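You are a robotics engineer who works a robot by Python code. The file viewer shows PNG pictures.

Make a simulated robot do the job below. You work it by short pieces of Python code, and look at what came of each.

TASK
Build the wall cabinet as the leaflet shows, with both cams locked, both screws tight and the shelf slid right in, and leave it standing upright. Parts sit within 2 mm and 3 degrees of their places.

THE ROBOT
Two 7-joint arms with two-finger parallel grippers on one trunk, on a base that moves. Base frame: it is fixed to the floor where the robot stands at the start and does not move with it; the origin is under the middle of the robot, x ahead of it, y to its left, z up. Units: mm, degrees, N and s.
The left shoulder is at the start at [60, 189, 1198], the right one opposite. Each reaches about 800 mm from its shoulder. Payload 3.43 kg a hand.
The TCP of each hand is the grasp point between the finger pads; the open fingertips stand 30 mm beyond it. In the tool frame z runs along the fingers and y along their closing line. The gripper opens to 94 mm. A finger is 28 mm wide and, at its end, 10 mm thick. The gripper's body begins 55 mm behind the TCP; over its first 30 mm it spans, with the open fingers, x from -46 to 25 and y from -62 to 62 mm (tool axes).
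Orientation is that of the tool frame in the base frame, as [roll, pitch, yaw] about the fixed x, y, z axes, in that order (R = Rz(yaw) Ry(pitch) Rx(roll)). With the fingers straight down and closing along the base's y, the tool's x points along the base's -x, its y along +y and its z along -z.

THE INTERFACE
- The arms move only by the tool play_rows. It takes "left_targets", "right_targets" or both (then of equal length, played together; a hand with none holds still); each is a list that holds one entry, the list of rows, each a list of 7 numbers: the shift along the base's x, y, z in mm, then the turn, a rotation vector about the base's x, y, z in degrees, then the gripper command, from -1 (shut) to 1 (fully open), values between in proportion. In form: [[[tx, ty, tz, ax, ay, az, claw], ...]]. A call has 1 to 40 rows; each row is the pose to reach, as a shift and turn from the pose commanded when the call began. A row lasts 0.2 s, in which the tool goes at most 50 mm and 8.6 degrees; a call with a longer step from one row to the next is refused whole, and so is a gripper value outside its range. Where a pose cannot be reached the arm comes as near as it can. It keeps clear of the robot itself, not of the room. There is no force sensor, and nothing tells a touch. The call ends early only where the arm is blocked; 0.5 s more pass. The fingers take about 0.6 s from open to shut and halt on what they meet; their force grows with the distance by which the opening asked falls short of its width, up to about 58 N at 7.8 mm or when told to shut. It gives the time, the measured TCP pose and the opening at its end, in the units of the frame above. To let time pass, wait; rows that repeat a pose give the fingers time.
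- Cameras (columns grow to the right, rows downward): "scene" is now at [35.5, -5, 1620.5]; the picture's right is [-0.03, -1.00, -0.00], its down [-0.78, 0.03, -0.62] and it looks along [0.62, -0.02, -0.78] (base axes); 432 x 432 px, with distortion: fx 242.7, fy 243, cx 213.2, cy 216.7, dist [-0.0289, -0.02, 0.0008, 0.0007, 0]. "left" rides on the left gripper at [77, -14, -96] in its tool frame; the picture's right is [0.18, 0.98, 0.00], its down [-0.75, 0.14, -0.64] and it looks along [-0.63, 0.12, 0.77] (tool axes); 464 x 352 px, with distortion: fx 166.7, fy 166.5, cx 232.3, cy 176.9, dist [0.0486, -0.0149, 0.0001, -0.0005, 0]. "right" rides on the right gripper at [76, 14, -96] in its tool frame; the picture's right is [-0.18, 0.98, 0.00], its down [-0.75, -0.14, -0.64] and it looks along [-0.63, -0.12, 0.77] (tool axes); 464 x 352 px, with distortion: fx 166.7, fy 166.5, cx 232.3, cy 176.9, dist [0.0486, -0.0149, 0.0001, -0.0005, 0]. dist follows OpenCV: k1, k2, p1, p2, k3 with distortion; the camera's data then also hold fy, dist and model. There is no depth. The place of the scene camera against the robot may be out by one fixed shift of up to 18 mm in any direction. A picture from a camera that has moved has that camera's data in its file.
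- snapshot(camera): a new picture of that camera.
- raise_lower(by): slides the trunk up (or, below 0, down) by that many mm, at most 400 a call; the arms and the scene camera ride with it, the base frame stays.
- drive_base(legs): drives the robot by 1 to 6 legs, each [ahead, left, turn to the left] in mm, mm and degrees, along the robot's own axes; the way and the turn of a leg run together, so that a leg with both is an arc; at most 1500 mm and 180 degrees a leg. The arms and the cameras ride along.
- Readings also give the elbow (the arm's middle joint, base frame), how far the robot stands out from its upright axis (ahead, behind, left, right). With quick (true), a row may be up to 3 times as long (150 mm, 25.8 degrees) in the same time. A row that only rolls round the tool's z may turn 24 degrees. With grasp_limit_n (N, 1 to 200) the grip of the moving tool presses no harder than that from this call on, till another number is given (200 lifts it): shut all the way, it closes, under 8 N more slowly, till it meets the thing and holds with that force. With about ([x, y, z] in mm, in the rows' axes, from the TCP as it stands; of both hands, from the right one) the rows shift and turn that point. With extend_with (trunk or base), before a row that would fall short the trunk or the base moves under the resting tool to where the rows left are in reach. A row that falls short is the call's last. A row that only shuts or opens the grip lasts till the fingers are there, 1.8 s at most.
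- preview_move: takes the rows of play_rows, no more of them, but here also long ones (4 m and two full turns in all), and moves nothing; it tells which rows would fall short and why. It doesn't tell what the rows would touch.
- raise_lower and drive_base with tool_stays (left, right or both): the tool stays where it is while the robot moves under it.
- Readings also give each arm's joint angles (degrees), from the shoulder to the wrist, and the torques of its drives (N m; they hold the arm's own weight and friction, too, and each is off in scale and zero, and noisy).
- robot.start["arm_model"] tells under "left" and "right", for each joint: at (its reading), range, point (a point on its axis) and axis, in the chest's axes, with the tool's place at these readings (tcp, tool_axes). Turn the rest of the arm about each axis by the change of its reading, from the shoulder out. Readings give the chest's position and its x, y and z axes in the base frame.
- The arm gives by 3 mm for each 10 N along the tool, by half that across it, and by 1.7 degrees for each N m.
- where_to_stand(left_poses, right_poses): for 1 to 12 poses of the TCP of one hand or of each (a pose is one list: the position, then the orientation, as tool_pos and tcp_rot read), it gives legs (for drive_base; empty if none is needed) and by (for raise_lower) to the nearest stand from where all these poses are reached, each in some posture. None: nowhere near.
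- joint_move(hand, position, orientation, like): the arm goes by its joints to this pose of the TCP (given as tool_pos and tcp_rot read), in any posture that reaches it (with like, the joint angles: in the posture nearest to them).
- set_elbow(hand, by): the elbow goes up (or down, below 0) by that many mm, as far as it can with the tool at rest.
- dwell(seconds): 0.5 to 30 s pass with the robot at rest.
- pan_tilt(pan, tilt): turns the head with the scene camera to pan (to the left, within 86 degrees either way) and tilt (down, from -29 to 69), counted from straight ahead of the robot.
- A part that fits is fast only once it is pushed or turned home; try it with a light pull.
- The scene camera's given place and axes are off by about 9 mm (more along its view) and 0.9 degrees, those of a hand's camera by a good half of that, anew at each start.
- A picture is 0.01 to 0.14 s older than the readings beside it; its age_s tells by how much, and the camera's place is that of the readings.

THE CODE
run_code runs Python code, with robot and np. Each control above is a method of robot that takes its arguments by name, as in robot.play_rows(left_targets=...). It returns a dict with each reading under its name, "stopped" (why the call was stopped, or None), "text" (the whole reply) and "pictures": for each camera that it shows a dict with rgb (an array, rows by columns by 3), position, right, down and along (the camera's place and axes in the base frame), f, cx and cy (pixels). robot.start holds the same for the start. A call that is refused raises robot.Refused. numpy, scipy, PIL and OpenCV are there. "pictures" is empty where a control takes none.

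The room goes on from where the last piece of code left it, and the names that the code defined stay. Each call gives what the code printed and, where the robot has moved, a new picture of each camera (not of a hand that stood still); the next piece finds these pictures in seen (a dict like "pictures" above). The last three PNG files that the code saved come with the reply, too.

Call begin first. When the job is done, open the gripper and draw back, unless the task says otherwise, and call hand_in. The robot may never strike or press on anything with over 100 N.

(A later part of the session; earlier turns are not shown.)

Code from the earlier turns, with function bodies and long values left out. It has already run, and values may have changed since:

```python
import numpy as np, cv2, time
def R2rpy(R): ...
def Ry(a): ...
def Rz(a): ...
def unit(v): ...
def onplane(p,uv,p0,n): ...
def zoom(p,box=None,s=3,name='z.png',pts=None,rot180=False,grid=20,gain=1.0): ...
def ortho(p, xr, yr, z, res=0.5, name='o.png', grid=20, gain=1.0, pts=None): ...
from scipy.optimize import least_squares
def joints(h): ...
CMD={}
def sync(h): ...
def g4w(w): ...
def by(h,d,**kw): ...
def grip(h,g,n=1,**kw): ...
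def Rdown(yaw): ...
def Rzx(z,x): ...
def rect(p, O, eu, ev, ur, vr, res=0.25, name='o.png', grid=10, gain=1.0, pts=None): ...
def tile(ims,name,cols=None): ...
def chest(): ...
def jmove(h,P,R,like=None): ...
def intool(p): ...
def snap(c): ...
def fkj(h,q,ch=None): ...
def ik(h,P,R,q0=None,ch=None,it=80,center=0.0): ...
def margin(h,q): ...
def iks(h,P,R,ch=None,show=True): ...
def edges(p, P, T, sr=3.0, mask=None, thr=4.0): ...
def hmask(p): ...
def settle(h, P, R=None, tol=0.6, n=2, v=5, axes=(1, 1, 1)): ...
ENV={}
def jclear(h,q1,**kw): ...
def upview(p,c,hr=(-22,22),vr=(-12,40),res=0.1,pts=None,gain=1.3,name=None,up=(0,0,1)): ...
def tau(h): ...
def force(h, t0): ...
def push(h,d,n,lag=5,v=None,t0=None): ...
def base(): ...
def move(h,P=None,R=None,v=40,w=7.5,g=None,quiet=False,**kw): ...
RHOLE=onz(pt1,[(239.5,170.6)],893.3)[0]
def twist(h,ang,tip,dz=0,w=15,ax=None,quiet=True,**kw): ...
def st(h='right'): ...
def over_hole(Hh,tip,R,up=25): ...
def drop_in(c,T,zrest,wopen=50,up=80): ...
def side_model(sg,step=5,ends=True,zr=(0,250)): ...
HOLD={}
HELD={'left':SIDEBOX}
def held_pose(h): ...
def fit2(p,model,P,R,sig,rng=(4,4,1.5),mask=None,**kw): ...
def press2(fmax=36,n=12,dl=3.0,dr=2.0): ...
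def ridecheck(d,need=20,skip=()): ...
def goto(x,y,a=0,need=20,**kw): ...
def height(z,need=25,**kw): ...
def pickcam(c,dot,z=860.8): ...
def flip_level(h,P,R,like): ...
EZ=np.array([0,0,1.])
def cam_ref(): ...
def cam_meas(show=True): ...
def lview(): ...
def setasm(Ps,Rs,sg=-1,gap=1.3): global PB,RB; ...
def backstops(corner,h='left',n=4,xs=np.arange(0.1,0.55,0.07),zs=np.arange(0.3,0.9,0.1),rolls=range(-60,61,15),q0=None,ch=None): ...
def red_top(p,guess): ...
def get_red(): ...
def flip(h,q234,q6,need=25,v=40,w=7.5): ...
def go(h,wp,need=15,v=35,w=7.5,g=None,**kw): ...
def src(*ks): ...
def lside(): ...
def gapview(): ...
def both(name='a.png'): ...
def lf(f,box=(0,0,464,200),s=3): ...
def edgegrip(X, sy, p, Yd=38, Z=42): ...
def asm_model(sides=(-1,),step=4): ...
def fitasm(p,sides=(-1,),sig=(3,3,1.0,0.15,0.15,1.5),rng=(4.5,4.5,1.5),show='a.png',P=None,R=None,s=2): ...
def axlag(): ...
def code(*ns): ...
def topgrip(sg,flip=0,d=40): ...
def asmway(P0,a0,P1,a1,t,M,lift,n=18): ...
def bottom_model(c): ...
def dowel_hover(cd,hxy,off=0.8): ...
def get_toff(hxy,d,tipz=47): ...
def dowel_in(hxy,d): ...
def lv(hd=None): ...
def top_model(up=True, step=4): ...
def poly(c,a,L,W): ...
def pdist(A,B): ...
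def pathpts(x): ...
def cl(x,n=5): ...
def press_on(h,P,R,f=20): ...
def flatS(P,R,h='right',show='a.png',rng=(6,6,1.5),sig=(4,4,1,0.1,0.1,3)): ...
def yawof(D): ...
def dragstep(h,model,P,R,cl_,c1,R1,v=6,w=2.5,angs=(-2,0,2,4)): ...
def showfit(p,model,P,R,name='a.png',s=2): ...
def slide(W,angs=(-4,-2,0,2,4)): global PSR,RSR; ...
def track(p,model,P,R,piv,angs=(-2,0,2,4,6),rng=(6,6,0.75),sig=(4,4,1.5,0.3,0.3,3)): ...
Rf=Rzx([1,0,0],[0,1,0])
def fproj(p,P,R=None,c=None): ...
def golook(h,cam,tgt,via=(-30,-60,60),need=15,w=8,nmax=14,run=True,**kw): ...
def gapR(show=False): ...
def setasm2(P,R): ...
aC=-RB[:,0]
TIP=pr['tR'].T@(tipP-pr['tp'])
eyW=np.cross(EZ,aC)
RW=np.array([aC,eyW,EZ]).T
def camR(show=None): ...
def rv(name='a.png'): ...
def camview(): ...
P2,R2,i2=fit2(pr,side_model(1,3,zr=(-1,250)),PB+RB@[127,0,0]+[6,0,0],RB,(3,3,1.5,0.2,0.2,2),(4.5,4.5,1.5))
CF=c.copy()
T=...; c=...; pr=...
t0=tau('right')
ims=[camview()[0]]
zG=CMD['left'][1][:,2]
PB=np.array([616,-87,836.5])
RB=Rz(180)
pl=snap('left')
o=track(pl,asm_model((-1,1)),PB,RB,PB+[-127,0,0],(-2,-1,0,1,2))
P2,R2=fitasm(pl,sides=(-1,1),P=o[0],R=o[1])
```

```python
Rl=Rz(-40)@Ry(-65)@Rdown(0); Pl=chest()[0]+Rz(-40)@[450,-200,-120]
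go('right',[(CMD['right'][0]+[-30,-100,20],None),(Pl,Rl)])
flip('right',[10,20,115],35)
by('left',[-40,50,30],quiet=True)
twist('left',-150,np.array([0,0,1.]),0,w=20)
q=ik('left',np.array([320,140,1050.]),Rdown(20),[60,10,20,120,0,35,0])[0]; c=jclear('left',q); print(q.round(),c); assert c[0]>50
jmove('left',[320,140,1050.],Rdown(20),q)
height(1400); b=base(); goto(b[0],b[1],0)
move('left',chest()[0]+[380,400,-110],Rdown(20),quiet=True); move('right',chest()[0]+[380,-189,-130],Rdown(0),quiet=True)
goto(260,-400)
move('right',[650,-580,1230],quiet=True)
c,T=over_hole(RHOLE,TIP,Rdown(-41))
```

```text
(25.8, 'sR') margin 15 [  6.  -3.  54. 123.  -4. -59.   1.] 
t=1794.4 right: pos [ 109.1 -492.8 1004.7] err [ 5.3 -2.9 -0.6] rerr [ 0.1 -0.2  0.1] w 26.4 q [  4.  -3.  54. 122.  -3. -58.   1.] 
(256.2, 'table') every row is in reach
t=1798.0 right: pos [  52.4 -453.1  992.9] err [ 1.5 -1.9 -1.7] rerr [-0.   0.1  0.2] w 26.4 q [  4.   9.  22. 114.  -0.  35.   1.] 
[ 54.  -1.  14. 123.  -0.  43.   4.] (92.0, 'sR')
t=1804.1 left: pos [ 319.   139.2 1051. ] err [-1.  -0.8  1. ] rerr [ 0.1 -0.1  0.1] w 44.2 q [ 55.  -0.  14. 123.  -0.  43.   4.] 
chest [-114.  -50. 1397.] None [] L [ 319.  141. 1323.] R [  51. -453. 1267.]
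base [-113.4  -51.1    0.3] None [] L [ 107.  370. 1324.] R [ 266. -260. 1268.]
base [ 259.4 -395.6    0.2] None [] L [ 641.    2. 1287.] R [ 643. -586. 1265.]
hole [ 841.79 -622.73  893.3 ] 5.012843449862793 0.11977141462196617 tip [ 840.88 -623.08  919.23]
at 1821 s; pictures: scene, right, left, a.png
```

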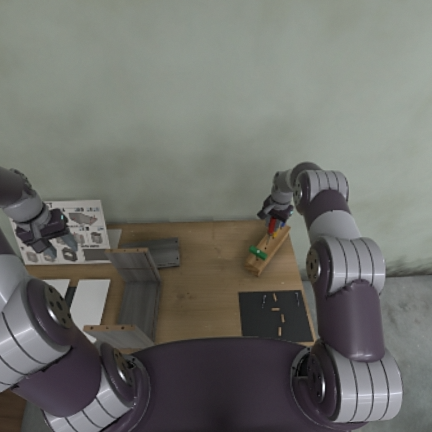

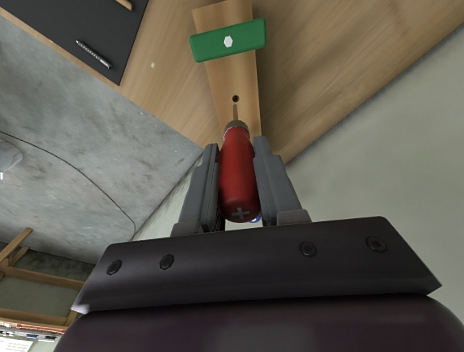

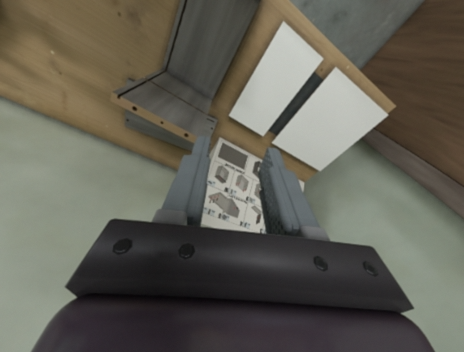

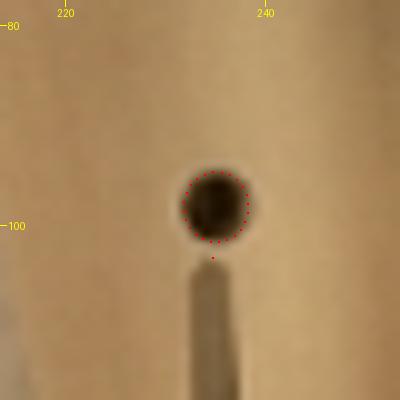

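```python
drop_in(c,T,984,up=110); HELD.pop('right',None)
pr=snap('right'); i1=zoom(pr,(215,105,275,225),6,None,grid=0,gain=1.2)
move('right',[800,-520,1085],Rdown(-20),quiet=True,g=1)
pr=snap('right'); 
BLUE=np.array([943,-708,893.]); GREEN=np.array([789,-575,893.]); YEL=np.array([892,-663,893.])
tile([i1]+[upview(pr,X,hr=(-35,35),vr=(-10,140),res=0.22) for X in (GREEN,RHOLE,YEL,BLUE)],'a.png')
```

```text
F [-1.19 -1.11  0.96] lag [ 0.88  0.08 -0.69]
cmd 2.5 went 2.0 lag 0.7 pos [ 841.7 -622.5  990.2] F [ 8. -0. -6.] w 26.4
cmd 5.0 went 4.3 lag 0.9 pos [ 840.7 -622.5  987.9] F [ 2.  0. -2.] w 26.4
cmd 7.5 went 6.9 lag 0.8 pos [ 840.9 -623.1  985.3] F [ 8. -1. -6.] w 26.4
cmd 10.0 went 7.4 lag 2.8 pos [ 841.1 -623.   984.8] F [  9.  -2. -11.] w 26.4
t=1830.6 right: pos [ 841.5 -623.4 1097.5] err [-1.   0.5  2.7] rerr [-0.1 -0.2  0.2] w 49.5 q [ 4. 64. 13. 58.  0. 45. 37.]
at 1832 s; pictures: scene, right, a.png
```

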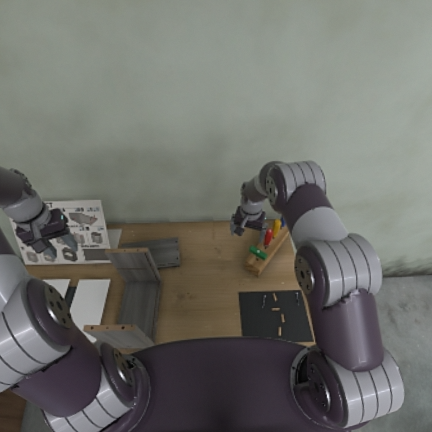

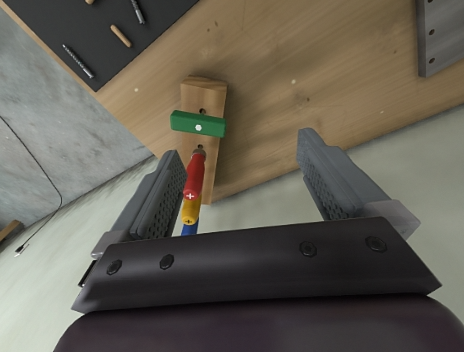

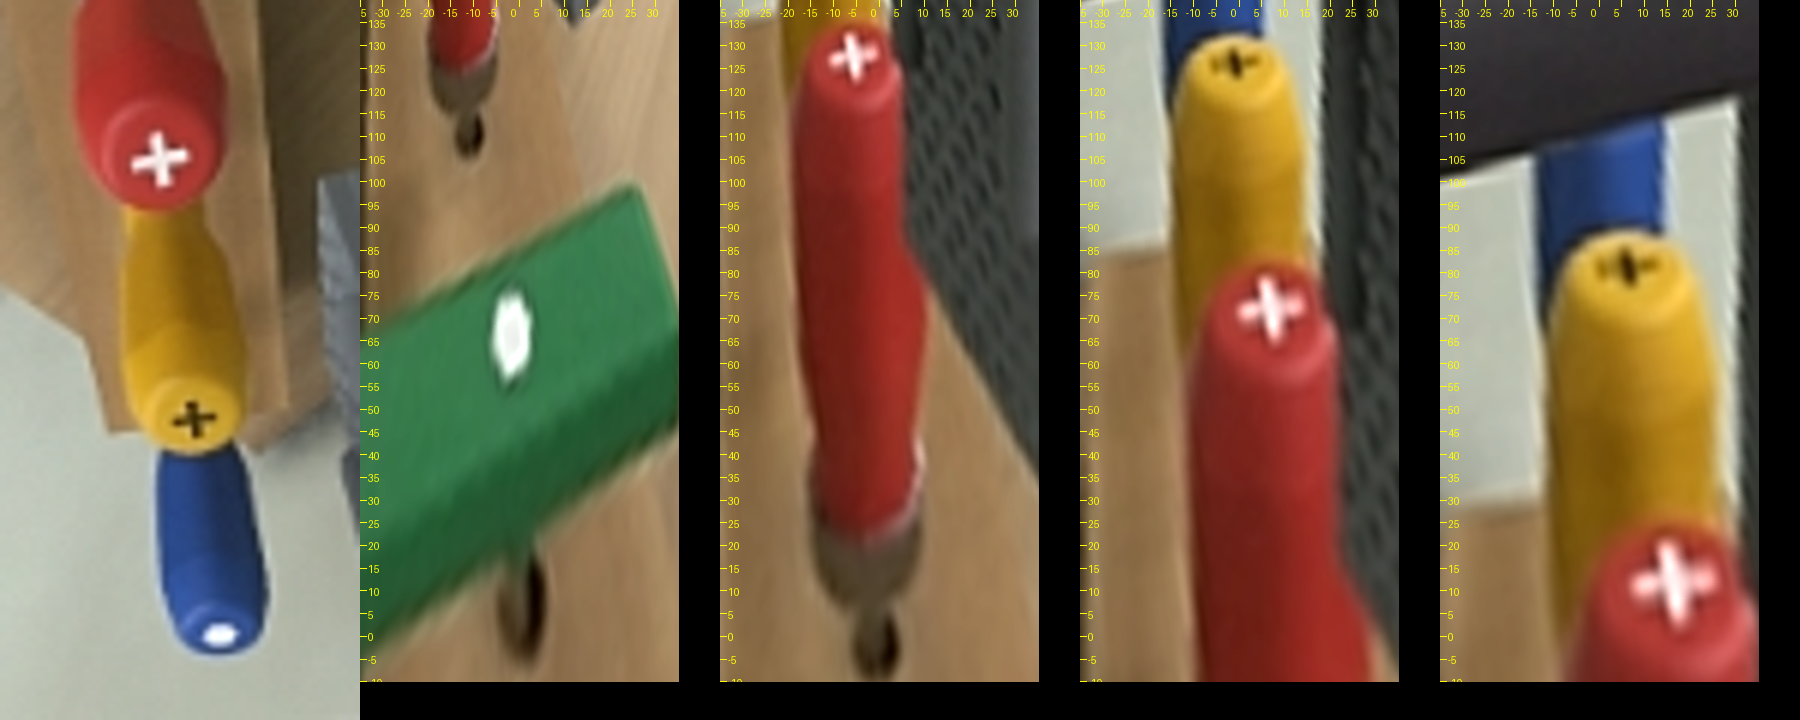

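```python
move('right',[860,-520,1075],Rdown(-80),quiet=True)
pr=snap('right')
tile([upview(pr,X,hr=(-40,40),vr=(-10,140),res=0.22) for X in (GREEN,RHOLE,YEL,BLUE)],'a.png')
move('right',[650,-580,1230],Rdown(0),quiet=True)
goto(170,-100)
height(1650)
```

```text
base [ 170.7 -100.3    0.2] None [] L [ 550.  302. 1286.] R [ 560. -278. 1232.]
chest [ 171.  -98. 1416.] None ['right hand out of reach, approached as far as the arm can: row 1'] L [ 550.  301. 1306.] R [ 560. -280. 1252.]
at 1841 s; pictures: scene, right, left, a.png
```

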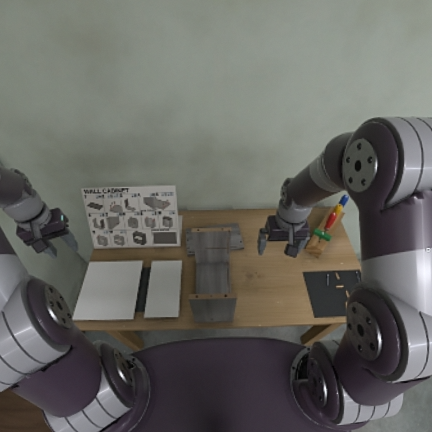

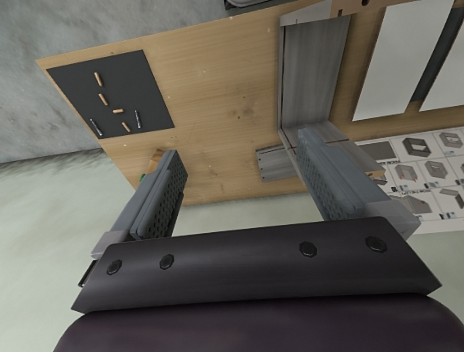

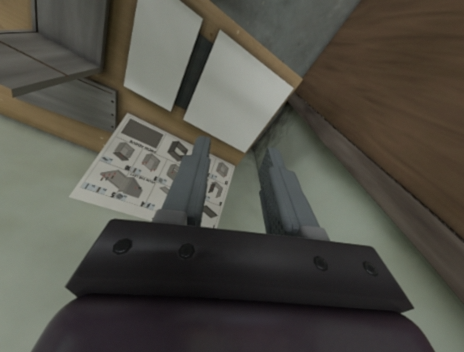

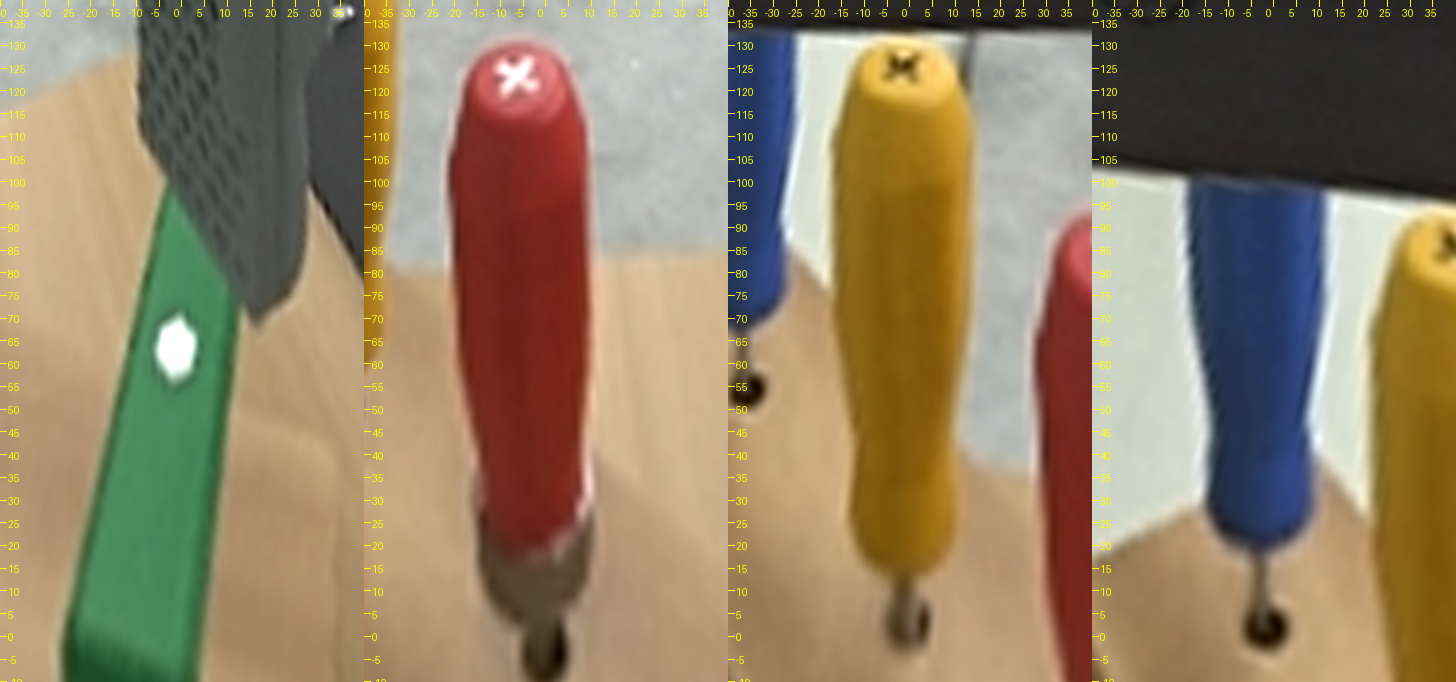

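```python
move('left',[600,330,1150],Rdown(0),quiet=True,g=g4w(20)); pa=snap('left')
move('left',[540,200,1090],Rdown(0),quiet=True); pb=snap('left')
ortho(pa,(470,790),(20,520),851,0.45,'a.png',20,1.0)
for b in ((200,-330),(250,-330),(200,-200),(260,-100)):
    ch=(np.array([b[0],b[1],1416.]),np.eye(3)); print(b)
    for tilt in (0,25,45):
        for sx in (1,-1):
            R=Rzx([np.sin(np.radians(tilt)),0,-np.cos(np.radians(tilt))],[sx,0,sx*np.tan(np.radians(tilt))])
            o=iks('left',[612,-155,1350],R,ch,False); print('  tilt',tilt,'camera',sx,[(q.round().tolist(),round(margin('left',q))) for q in o[:2]])
```

```text
(200, -330)
  tilt 0 camera 1 []
  tilt 0 camera -1 [([-2.0, 14.0, 7.0, 110.0, -0.0, 49.0, 3.0], 6)]
  tilt 25 camera 1 [([-3.0, 4.0, 6.0, 132.0, -6.0, 14.0, -171.0], 1)]
  tilt 25 camera -1 [([-3.0, -1.0, 14.0, 127.0, -6.0, 15.0, 8.0], 17)]
  tilt 45 camera 1 [([-4.0, -16.0, 34.0, 131.0, 12.0, -14.0, 171.0], 1)]
  tilt 45 camera -1 [([-4.0, -8.0, 22.0, 138.0, 10.0, -17.0, -7.0], 9)]
(250, -330)
  tilt 0 camera 1 []
  tilt 0 camera -1 [([-3.0, 5.0, 9.0, 121.0, -0.0, 45.0, 3.0], 10)]
  tilt 25 camera 1 [([-4.0, -7.0, 11.0, 139.0, -8.0, 13.0, -168.0], 4)]
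  tilt 25 camera -1 [([-4.0, -9.0, 14.0, 137.0, -8.0, 13.0, 11.0], 9)]
  tilt 45 camera 1 []
  tilt 45 camera -1 []
(200, -200)
  tilt 0 camera 1 [([-22.0, 19.0, 6.0, 104.0, -0.0, 51.0, -158.0], 4)]
  tilt 0 camera -1 [([-22.0, 19.0, 6.0, 104.0, -0.0, 51.0, 22.0], 4)]
  tilt 25 camera 1 [([-29.0, 4.0, 15.0, 119.0, -32.0, 23.0, -124.0], 22), ([-29.0, 6.0, 12.0, 121.0, 148.0, -23.0, 56.0], 16)]
  tilt 25 camera -1 [([-29.0, 5.0, 14.0, 119.0, -32.0, 23.0, 56.0], 23), ([-29.0, 7.0, 9.0, 122.0, 148.0, -22.0, -123.0], 16)]
  tilt 45 camera 1 [([-35.0, -3.0, 25.0, 127.0, -108.0, 25.0, -44.0], 15), ([-35.0, -8.0, 33.0, 122.0, 76.0, -25.0, 131.0], 10)]
  tilt 45 camera -1 [([-35.0, -4.0, 27.0, 126.0, 73.0, -25.0, -45.0], 14), ([-35.0, -4.0, 27.0, 126.0, -107.0, 25.0, 135.0], 14)]
(260, -100)
  tilt 0 camera 1 [([-40.0, 19.0, 6.0, 104.0, -0.0, 51.0, -140.0], 4)]
  tilt 0 camera -1 [([-40.0, 19.0, 6.0, 104.0, -0.0, 51.0, 40.0], 4)]
  tilt 25 camera 1 [([-50.0, 7.0, 15.0, 115.0, -37.0, 32.0, -100.0], 23), ([-50.0, 11.0, 7.0, 119.0, 142.0, -32.0, 81.0], 22)]
  tilt 25 camera -1 [([-50.0, 7.0, 14.0, 115.0, -37.0, 32.0, 80.0], 23), ([-50.0, 9.0, 11.0, 117.0, 142.0, -32.0, -99.0], 22)]
  tilt 45 camera 1 [([-59.0, 2.0, 25.0, 120.0, -82.0, 38.0, -51.0], 17), ([-59.0, -3.0, 34.0, 114.0, 101.0, -38.0, 126.0], 15)]
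  tilt 45 camera -1 [([-59.0, 2.0, 25.0, 119.0, 98.0, -38.0, -51.0], 20), ([-59.0, 1.0, 27.0, 118.0, -81.0, 38.0, 128.0], 17)]
at 1845 s; pictures: scene, left, a.png
```

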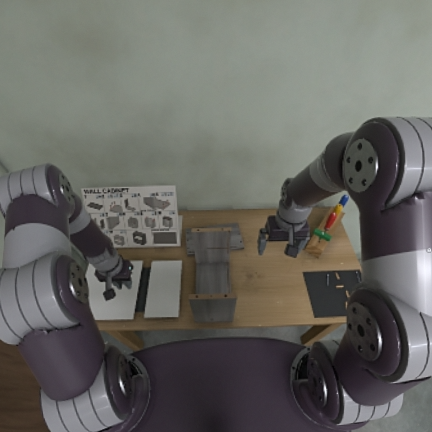

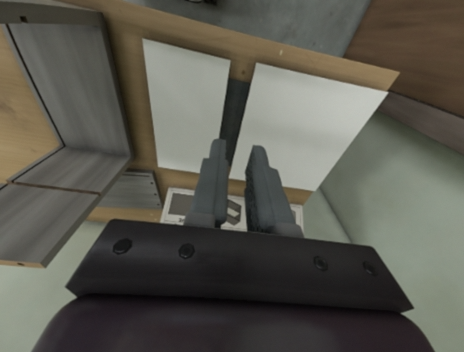

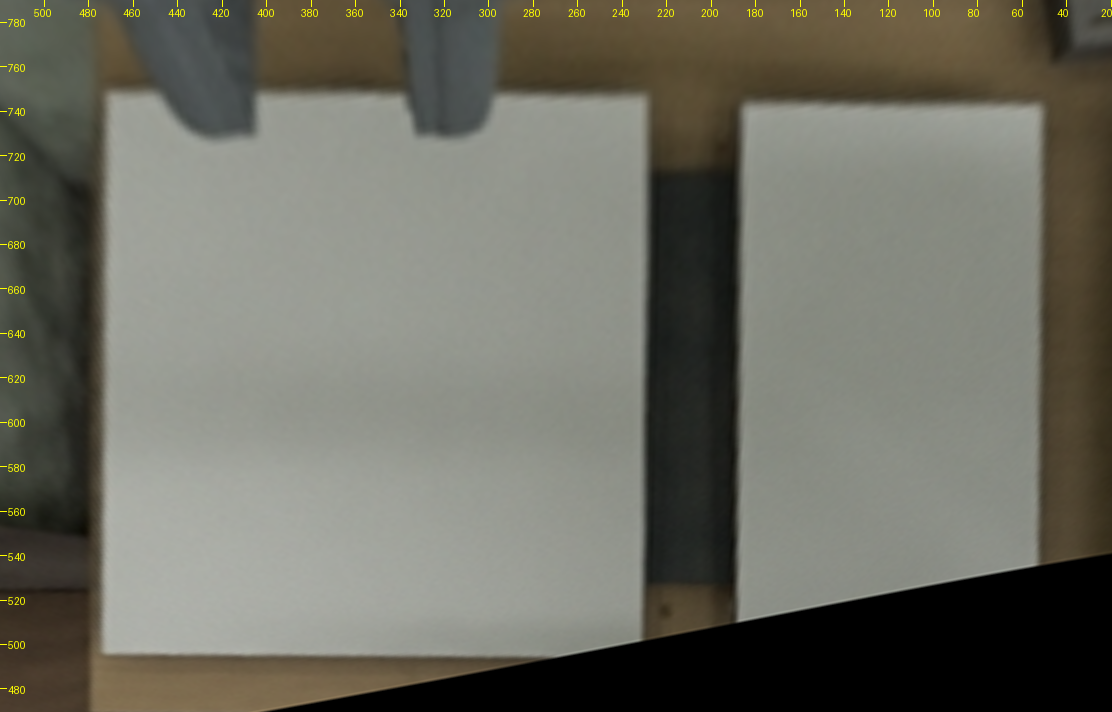

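```python
def fitrect(pics,x0,srs=(8,5,3,1.5)):
    x=np.array(x0,float)  # cx,cy,z,yaw,L,W
    def pts(x):
        R=Rz(x[3]); C=[np.r_[x[:3]]+R@[sx*x[4]/2,sy*x[5]/2,0] for sx,sy in((1,1),(-1,1),(-1,-1),(1,-1))]; f=(np.arange(50)+.5)/50
        return np.concatenate([C[i]+f[:,None]*(C[(i+1)%4]-C[i]) for i in range(4)]),np.concatenate([np.tile(unit(C[(i+1)%4]-C[i]),(50,1)) for i in range(4)])
    for sr in srs:
        P,T=pts(x); D=[edges(p,P,T,sr,hmask(p),15) for p in pics]
        s=least_squares(lambda z:np.concatenate([((fproj(p,pts(z)[0])-uv)*n).sum(1)[ok] for p,(uv,n,ok,b) in zip(pics,D)]),x,loss='soft_l1',f_scale=0.3); x=s.x
    print(x.round(1),len(s.fun),np.median(np.abs(s.fun)).round(2)); return x
move('left',[600,440,1090],Rdown(0),quiet=True); pc=snap('left')
move('left',[520,330,1000],Rdown(0),quiet=True); pd=snap('left')
xb=fitrect([pa,pb,pc,pd],[624,351,843,0,259,249]); xs_=fitrect([pa,pb,pc,pd],[622,115,845,0,249,139])
zoom(pd,(0,0,464,240),3,'a.png',gain=1.3)
```

```text
[622.6 351.8 842.9  -0.5 260.  249.1] 491 0.14
[620.9 116.8 846.4  -0.4 249.6 137.3] 499 0.15
at 1849 s; pictures: scene, left, a.png
```

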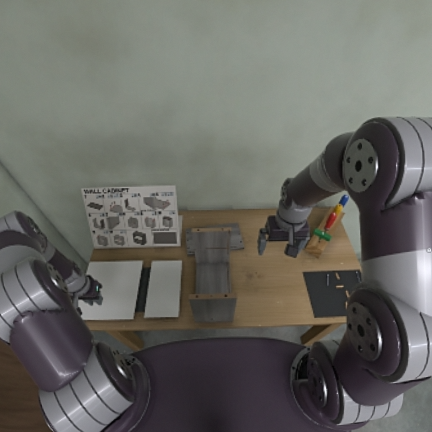

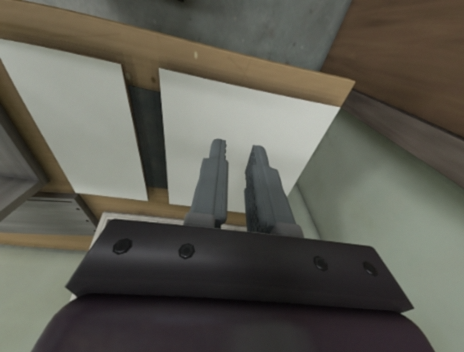

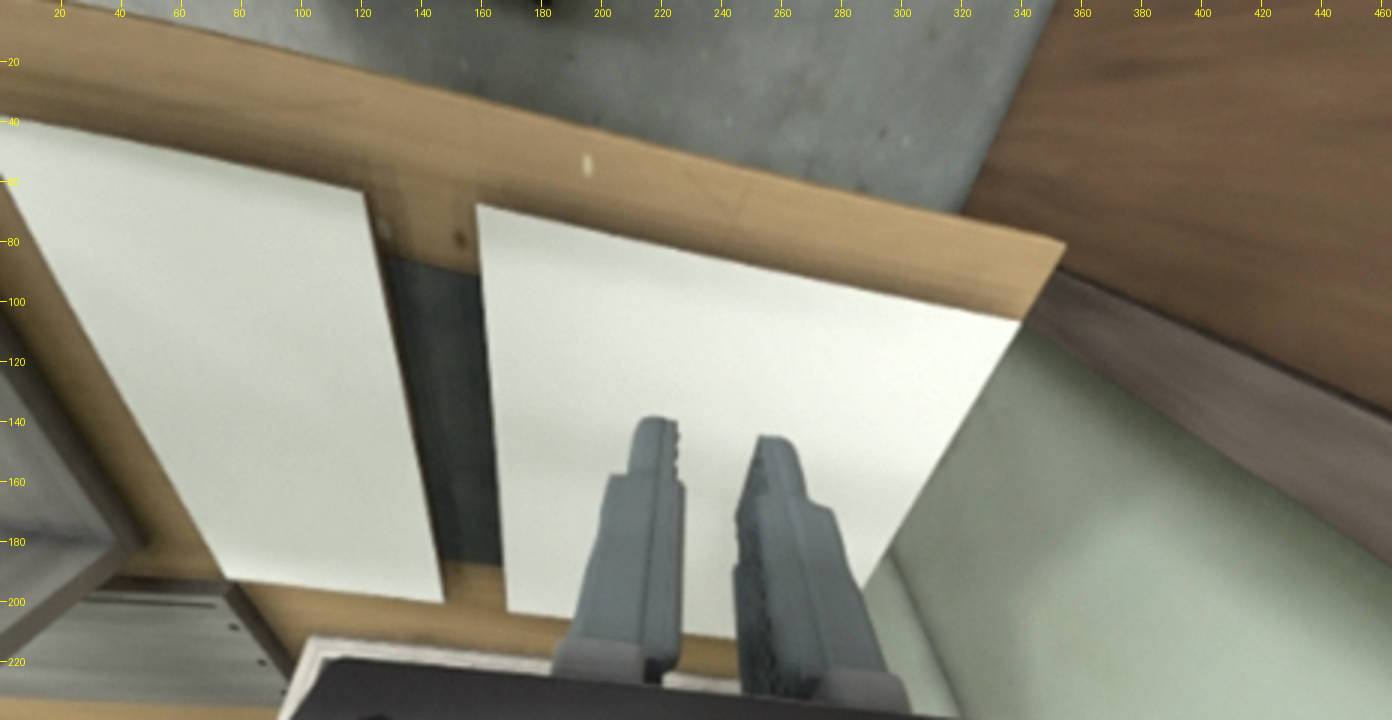

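```python
move('right',[540,-400,1280],quiet=True); move('left',[560,340,1200],quiet=True); height(1230)
move('left',[640,352,900],Rdown(0),quiet=True,g=g4w(80)); move('left',[640,352,843+29+4],v=8,quiet=True)
t0=tau('left'); push('left',[0,0,-2],6,lag=2.6,t0=t0)
by('left',[-68,0,0],v=5)
by('left',[0,0,15],v=5,quiet=True); move('left',[520,352,1010],quiet=True,g=g4w(20)); pd=snap('left')
ortho(pd,(400,760),(180,520),843,0.45,'a.png',20,1.0)
```

```text
chest [ 170.  -99. 1234.] None [] L [ 558.  340. 1014.] R [ 537. -402. 1097.]
cmd 2.0 went 2.6 lag -0.3 pos [639.5 352.2 873.7] F [ 2.  0. -1.] w 79.4
cmd 4.0 went 3.5 lag 0.8 pos [639.7 352.6 872.8] F [ 2. -0. -4.] w 79.6
cmd 6.0 went 3.6 lag 2.7 pos [639.6 352.5 872.7] F [ 4.  3. -8.] w 79.9
t=1863.2 left: pos [574.2 351.  872.3] err [ 2.2 -1.   2.3] rerr [0.  0.1 0. ] w 79.9 q [ 37.  56.  23.  77.   0.  23. -37.]
at 1866 s; pictures: scene, right, left, a.png
```

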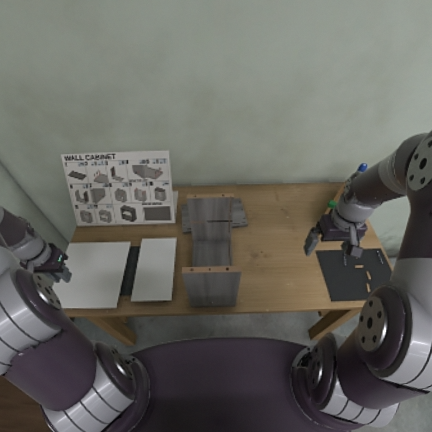

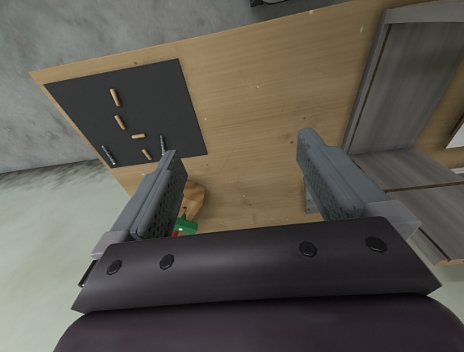

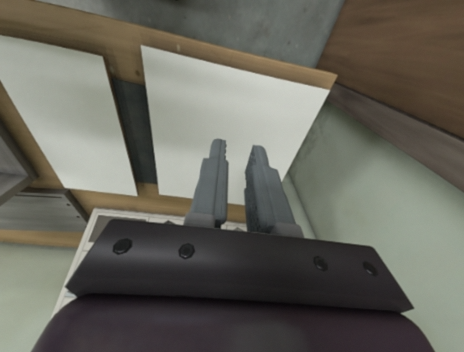

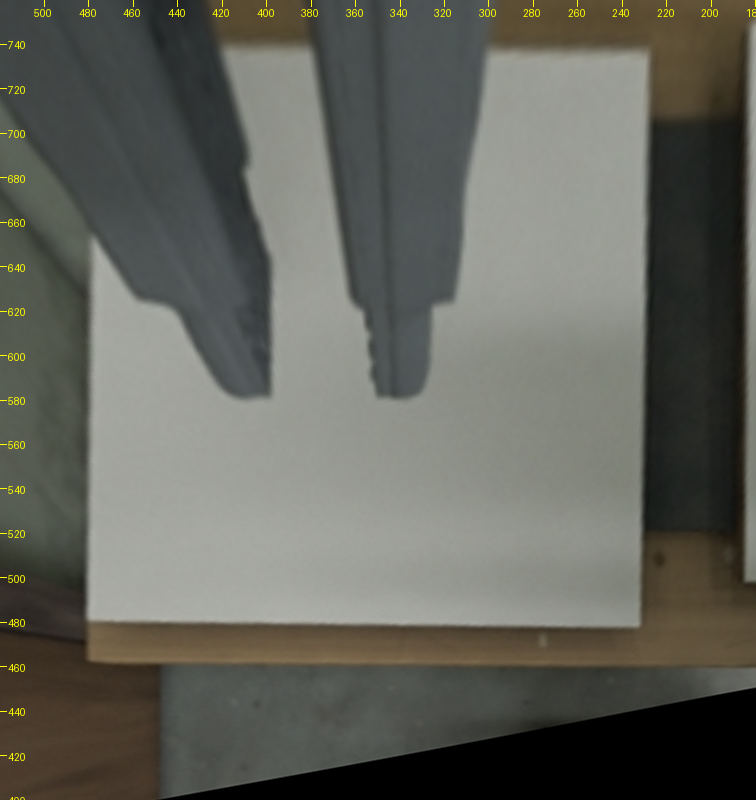

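```python
tile([ortho(p,(470,770),(130,280),840,0.4,None,20,1.6) for p in (pb,pa,pd)],'a.png')
```

```text
at 1866 s; pictures: a.png
```

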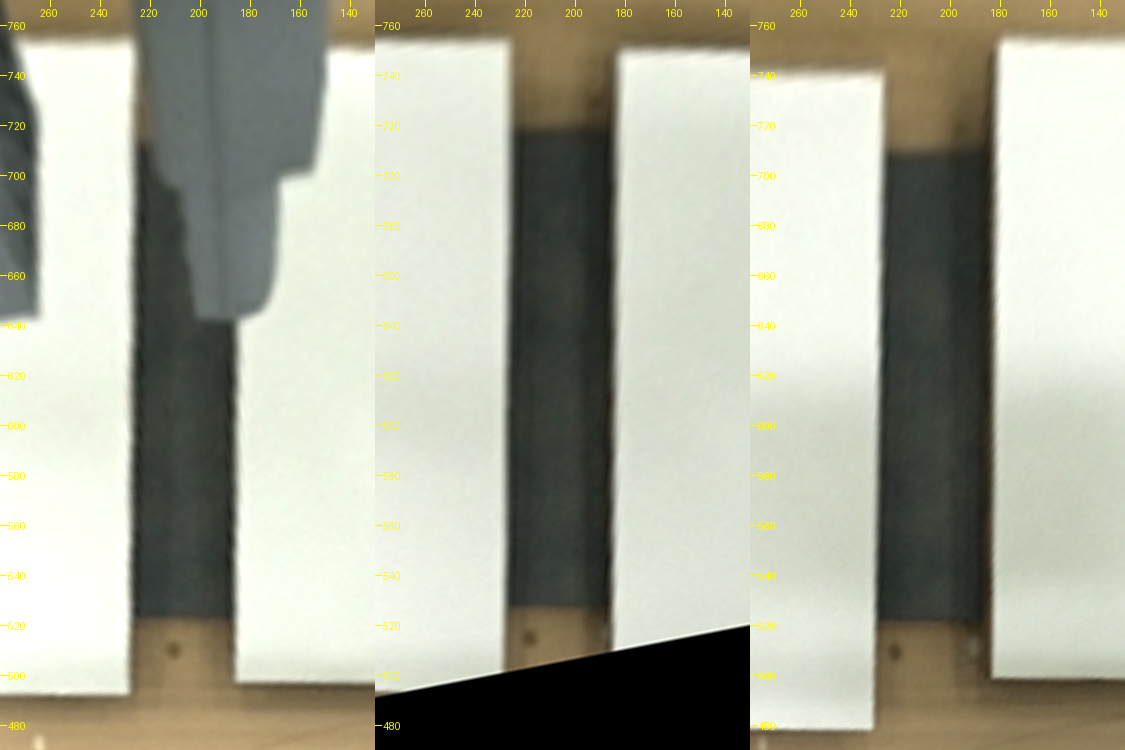

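```python
xb=fitrect([pd],[609,354,843,-0.5,260,249]); 
move('left',[520,250,1130],quiet=True); move('right',[520,-420,1130],quiet=True)
goto(-100,-100); goto(-100,160); height(1120)
move('left',chest()[0]+[390,189,-110],Rdown(0),quiet=True)
flip('left',[12,54,112],-64)
ENV['white']=(np.array([479,48,820.]),np.array([750,480,847.]),np.zeros(3),np.eye(3))
go('left',[([370,354,930],Rf),([400,354,842],Rf)],w=7.5,g=g4w(30),v=25)
pl=snap('left'); zoom(pl,(170,0,330,240),5,'a.png',gain=1.5,grid=10); print(pl['position'])
```

```text
[969.5 395.3 267.3  -0.7 838.9 806.5] 117 0.06
base [-103.  -102.     0.1] None [] L [ 246.  251. 1131.] R [ 247. -419. 1129.]
base [-103.3  160.     0.6] None [] L [ 248.  514. 1131.] R [ 250. -156. 1130.]
chest [-100.  163. 1120.] None [] L [ 249.  514. 1019.] R [ 249. -157. 1016.]
(109.6, 'table') every row is in reach
t=1879.0 left: pos [381.2 348.1 953. ] err [-0.2 -2.7 -2.8] rerr [ 0.2 -0.1 -0.2] w 20.1 q [ -0.  12.  54. 112.  -1. -65.   1.] 
(27.0, 'table') margin 12 [  -0.   53.   64.   74.   -0. -101.  -90.] 
t=1882.8 left: pos [399.1 352.2 841. ] err [-0.9 -1.8 -1. ] rerr [ 0.3 -0.2  0.1] w 30.2 q [  -0.   53.   65.   73.   -0. -101.  -90.] 
[308.08 427.51 824.65]
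at 1883 s; pictures: scene, right, left, a.png
```

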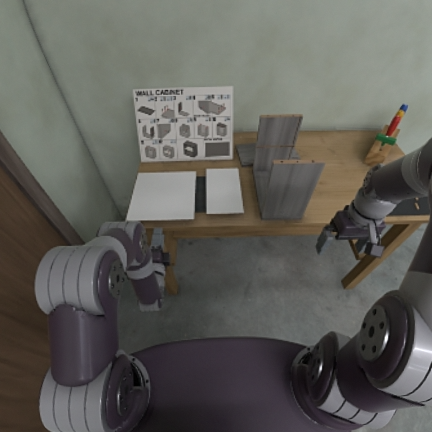

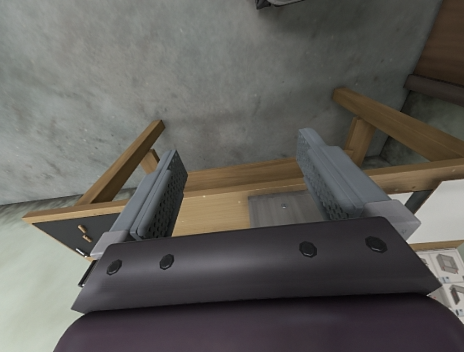

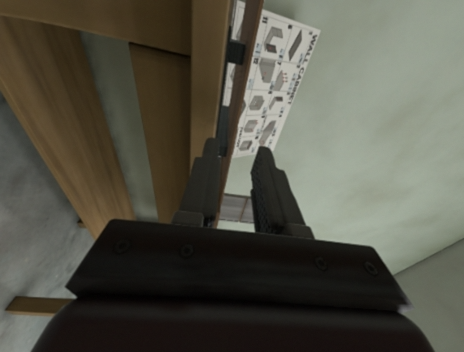

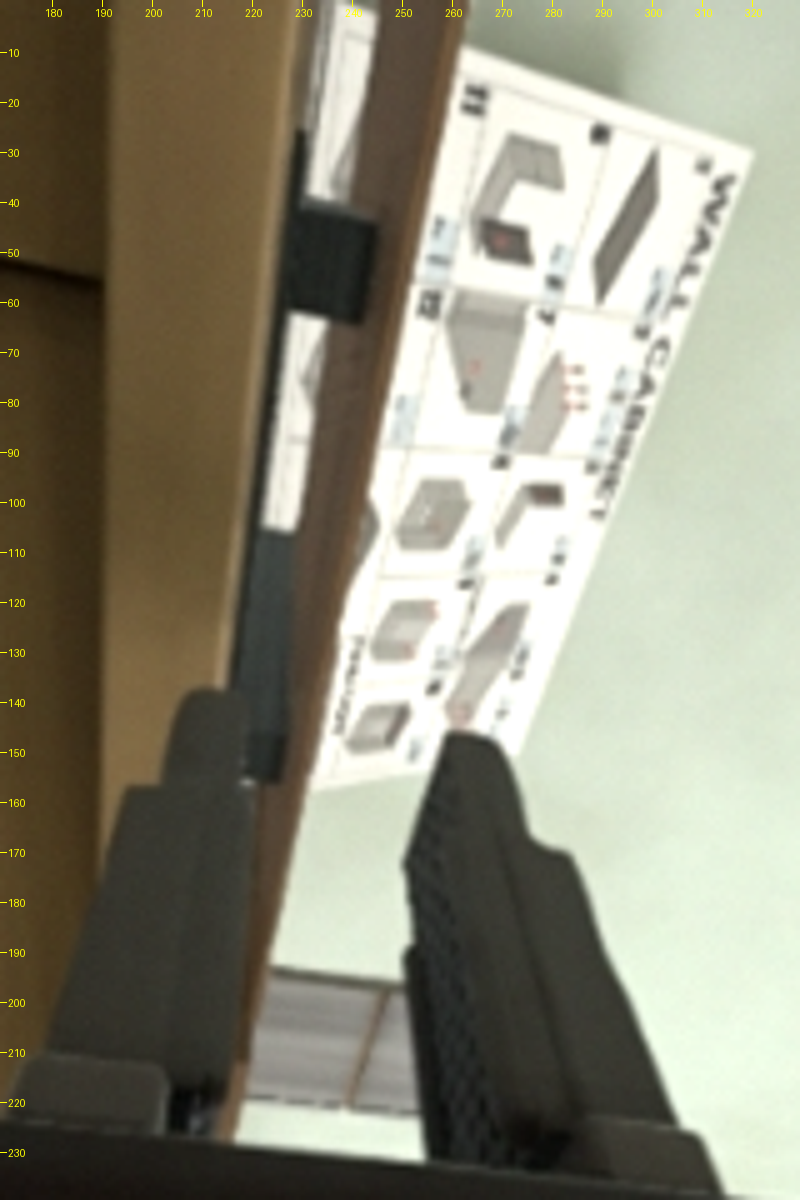

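```python
q=intool(pl)
print(onplane(q,[(205,140),(202,157),(194,157),(180,210),(173,212),(217,140),(218,160)],[14,0,0],[1,0,0]).round(1))
i1=rect(pl,[479,354,0],[0,-1,0],EZ,(-130,20),(812,856),0.15,None,5,1.8)
i2=rect(pl,[457,354,0],[0,-1,0],EZ,(-130,20),(812,856),0.15,None,5,1.8)
tile([i1,i2],'a.png',1); print(pl['tp'])
```

```text
[[ 14.  -25.5  22.3]
 [ 14.  -24.6  -0.2]
 [ 14.  -29.4  -1.6]
 [ 14.  -28.2 -43.2]
 [ 14.  -30.8 -44.6]
 [ 14.  -16.8  25.4]
 [ 14.  -14.3  -0.8]]
[397.98 352.02 840.99]
at 1883 s; pictures: a.png
```

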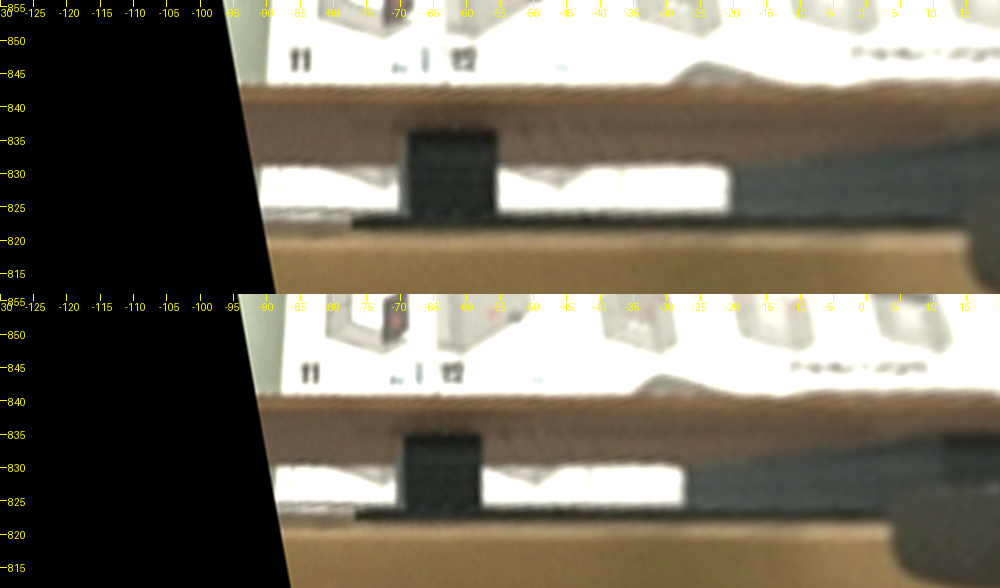

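```python
grip('left',g4w(12),2,quiet=True)
move('left',[440,354,843.2],v=8,quiet=True); print(settle('left',[440,354,842.4],tol=0.5,n=3))
pl=snap('left'); i1=rect(pl,[479,354,0],[0,-1,0],EZ,(-100,20),(812,856),0.15,None,5,1.8)
push('left',[5,0,0],5,lag=2.5)
pl=snap('left'); i2=zoom(pl,(200,110,270,190),6,None,gain=1.8,grid=10); tile([i1,i2],'a.png')
```

```text
[0.08 0.9  0.05]
cmd 5.0 went 5.4 lag 0.7 pos [445.5 354.4 843.3] F [0. 0. 0.] w 12.0
cmd 10.0 went 9.5 lag 1.7 pos [449.6 354.6 841.7] F [-1.  0.  1.] w 12.0
cmd 15.0 went 15.5 lag 0.6 pos [455.6 355.3 842.8] F [0. 0. 1.] w 12.0
cmd 20.0 went 20.0 lag 1.1 pos [460.1 354.3 843.7] F [-0. -1.  2.] w 12.0
cmd 25.0 went 25.6 lag 0.5 pos [465.7 353.8 843.3] F [ 4.  2. -3.] w 12.0
at 1891 s; pictures: scene, left, a.png
```

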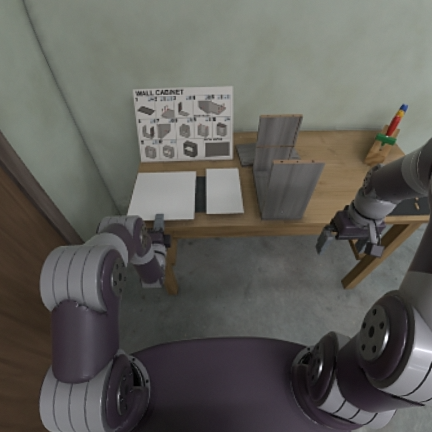

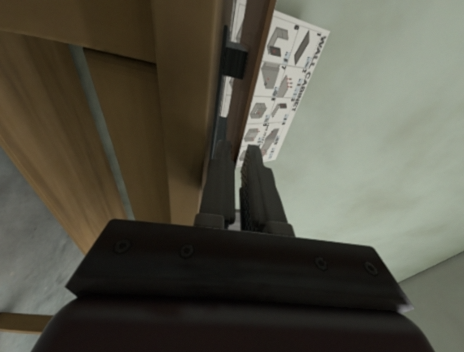

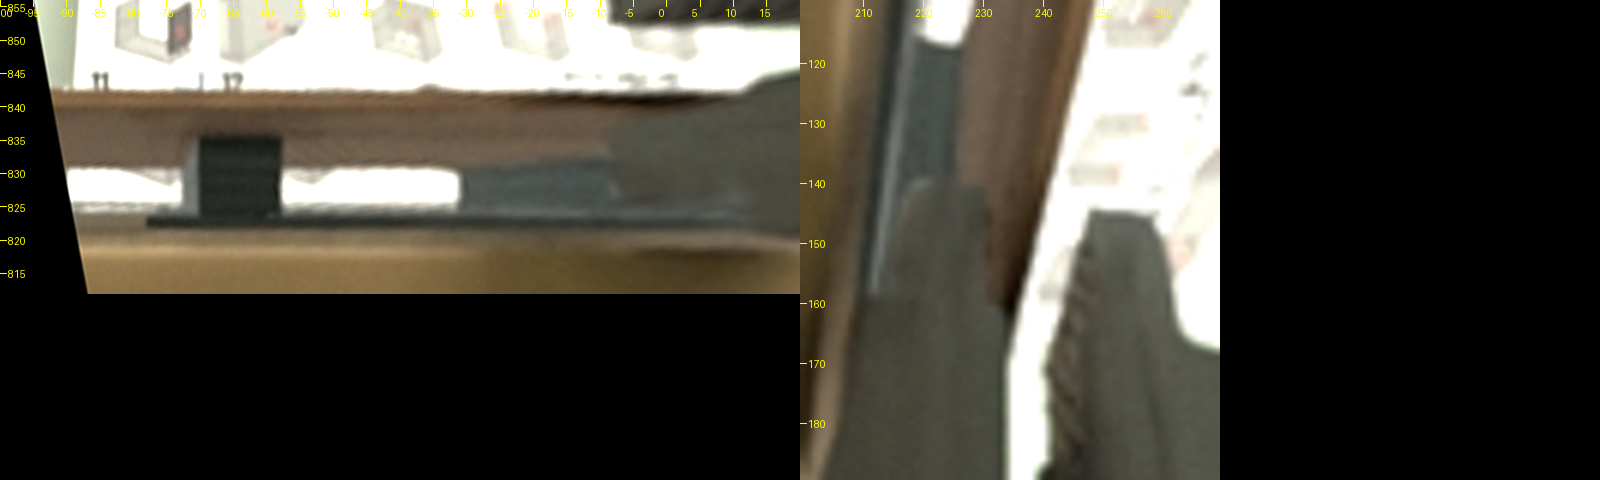

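```python
by('left',[0,0,-1.2],quiet=True); grip('left',-1,grasp_limit_n=200)
t0=tau('left'); by('left',[-52,0,0.5],v=5); print(force('left',t0))
grip('left',g4w(14),3,quiet=True)
ps=snap('scene'); pl=snap('left'); tile([zoom(ps,(110,150,260,260),5,None),zoom(pl,(200,90,280,200),5,None,gain=1.8,grid=10)],'a.png')
```

```text
t=1891.6 left: pos [466.5 354.9 841.7] err [ 0.3 -1.3 -1.9] rerr [0.1 0.1 0. ] w 2.2 q [  0.  56.  57.  66.  -0. -89. -90.] 
t=1894.3 left: pos [412.9 353.6 843.2] err [-1.3 -2.7 -0.9] rerr [-0.   0.3  0.1] w 2.2 q [  0.  52.  64.  72.  -0. -98. -90.] 
[-3.76 -3.89  0.07]
at 1895 s; pictures: scene, left, a.png
```

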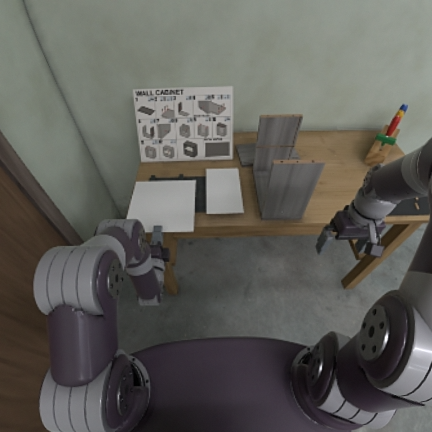

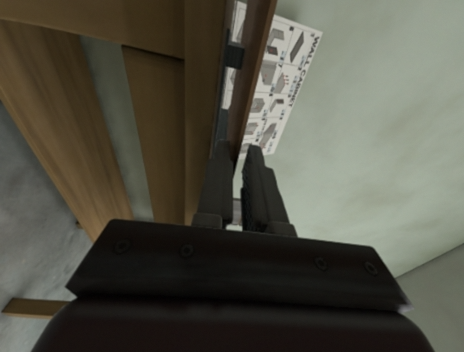

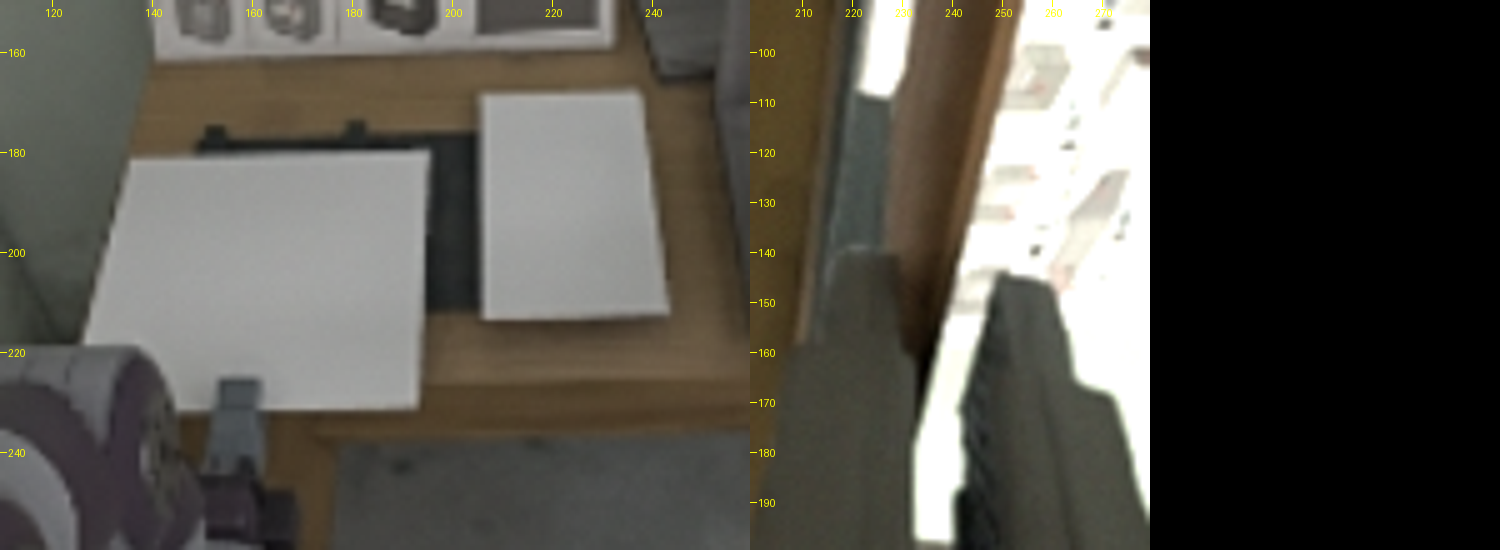

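```python
grip('left',g4w(16),2,quiet=True); by('left',[0,0,-1.2],quiet=True)
push('left',[8,0,0],5,lag=3.5); print(settle('left',[452,354,841.6],tol=0.6))
grip('left',-1,grasp_limit_n=200)
pl=snap('left')
# back frame: origin middle of the bottom edge, x along the width, y = white face normal (negative of cabinet Y), z up to the top edge
RK0=np.array([[0,-1,0],[0,0,1],[-1,0,0.]]).T; print(np.linalg.det(RK0)); RK0=Rz(-0.5)@RK0
PK0=np.array([426+260,353,pl['tp'][2]])
HOLD['left']=(pl['tR'].T@(PK0-pl['tp']),pl['tR'].T@RK0); BACKBOX=(np.array([-124.5,-1.5,0]),np.array([124.5,1.5,260])); print(HOLD['left'])
by('left',[0,0,12],v=4,quiet=True); by('left',[0,0,70],v=12); HELD['left']=BACKBOX
ENV['white']=(np.array([495,48,820.]),np.array([750,470,847.]),np.zeros(3),np.eye(3))
```

```text
cmd 8.0 went 9.1 lag 0.7 pos [421.5 353.5 840.4] F [-0.  3. -0.] w 16.2
cmd 16.0 went 16.1 lag 1.7 pos [428.5 355.5 841.6] F [1. 1. 0.] w 16.2
cmd 24.0 went 25.0 lag 0.8 pos [437.5 355.2 841.7] F [ 1.  1. -1.] w 16.2
cmd 32.0 went 33.3 lag 0.5 pos [445.7 354.7 841.3] F [1. 0. 2.] w 16.2
cmd 40.0 went 41.5 lag 0.3 pos [453.9 354.9 841.6] F [ 5. -0. -3.] w 16.2
[-0.33  0.82  0.82]
t=1902.5 left: pos [451.  352.8 841.8] err [-1.7 -3.2 -0.6] rerr [0.1 0.1 0.2] w 6.6 q [  0.  56.  59.  68.  -0. -92. -90.] 
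1.0
(array([ -1.26,   0.26, 234.63]), array([[-1.  ,  0.  ,  0.01],
       [ 0.  ,  1.  , -0.  ],
       [-0.01, -0.  , -1.  ]]))
t=1905.1 left: pos [451.9 352.8 923.4] err [-0.8 -3.2 -1. ] rerr [ 0.  -0.1  0.1] w 6.6 q [ -0.  37.  60.  82.  -0. -89. -90.]
at 1905 s; pictures: scene, left
```

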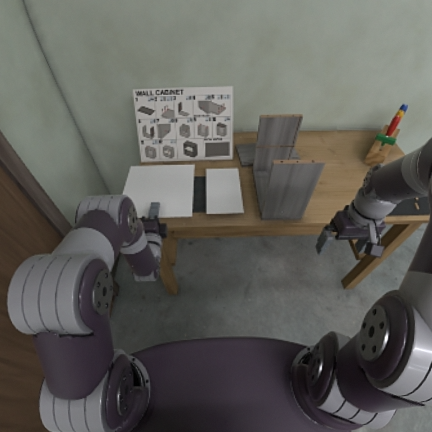

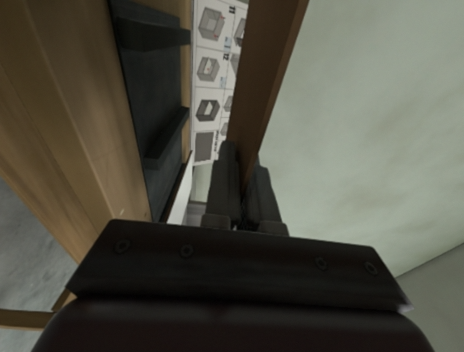

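```python
by('left',[-40,0,40],v=20,quiet=True)
height(1414)
go('left',[(chest()[0]+[490,189,-140],Ry(-62)@Rdown(-90))],v=25,w=5)
q0=joints('left'); q1=np.r_[q0[0],10,12,114,0,44,q0[6]]; print(fkj('left',q1)[0].round(),fkj('left',q1)[1][:,2].round(2))
flip('left',[10,12,114],44,v=25,w=5)
go('left',[(chest()[0]+[375,189,-62],Rdown(0))],v=20,w=6)
ps=snap('scene'); P_,R_=held_pose('left'); print(P_,R2rpy(R_))
```

```text
chest [ -99.  161. 1414.] None [] L [ 413.  354. 1258.] R [ 250. -158. 1309.]
(227.0, 'leaflet') margin 26 [ -1.   8.  48. 114.   0. -53. -90.] 
t=1912.0 left: pos [ 390.6  349.  1274.3] err [-0.5 -0.6  0.7] rerr [-0.   0.2  0.1] w 6.6 q [ -1.   7.  48. 115.   1. -52. -90.] 
[ 291.  348. 1329.] [-0. -0. -1.]
(218.9, 'white') every row is in reach
t=1916.4 left: pos [ 290.9  347.3 1330.3] err [ 0.3 -0.4  1.4] rerr [-0.3 -0.2  0.1] w 6.6 q [ -1.   6.  20. 110.   0.  45. -90.] 
(248.5, 'arm') margin 7 [ -1.   2.  18. 112.  -0.  48.   0.] 
t=1920.1 left: pos [ 276.4  351.3 1355.8] err [0.5 0.2 2.6] rerr [-0.   0.1  0. ] w 6.6 q [ -0.   1.  18. 111.   0.  49.   0.] 
[ 277.31  351.54 1120.22] [ 0.07 -0.6   0.17]
at 1920 s; pictures: scene, right, left
```

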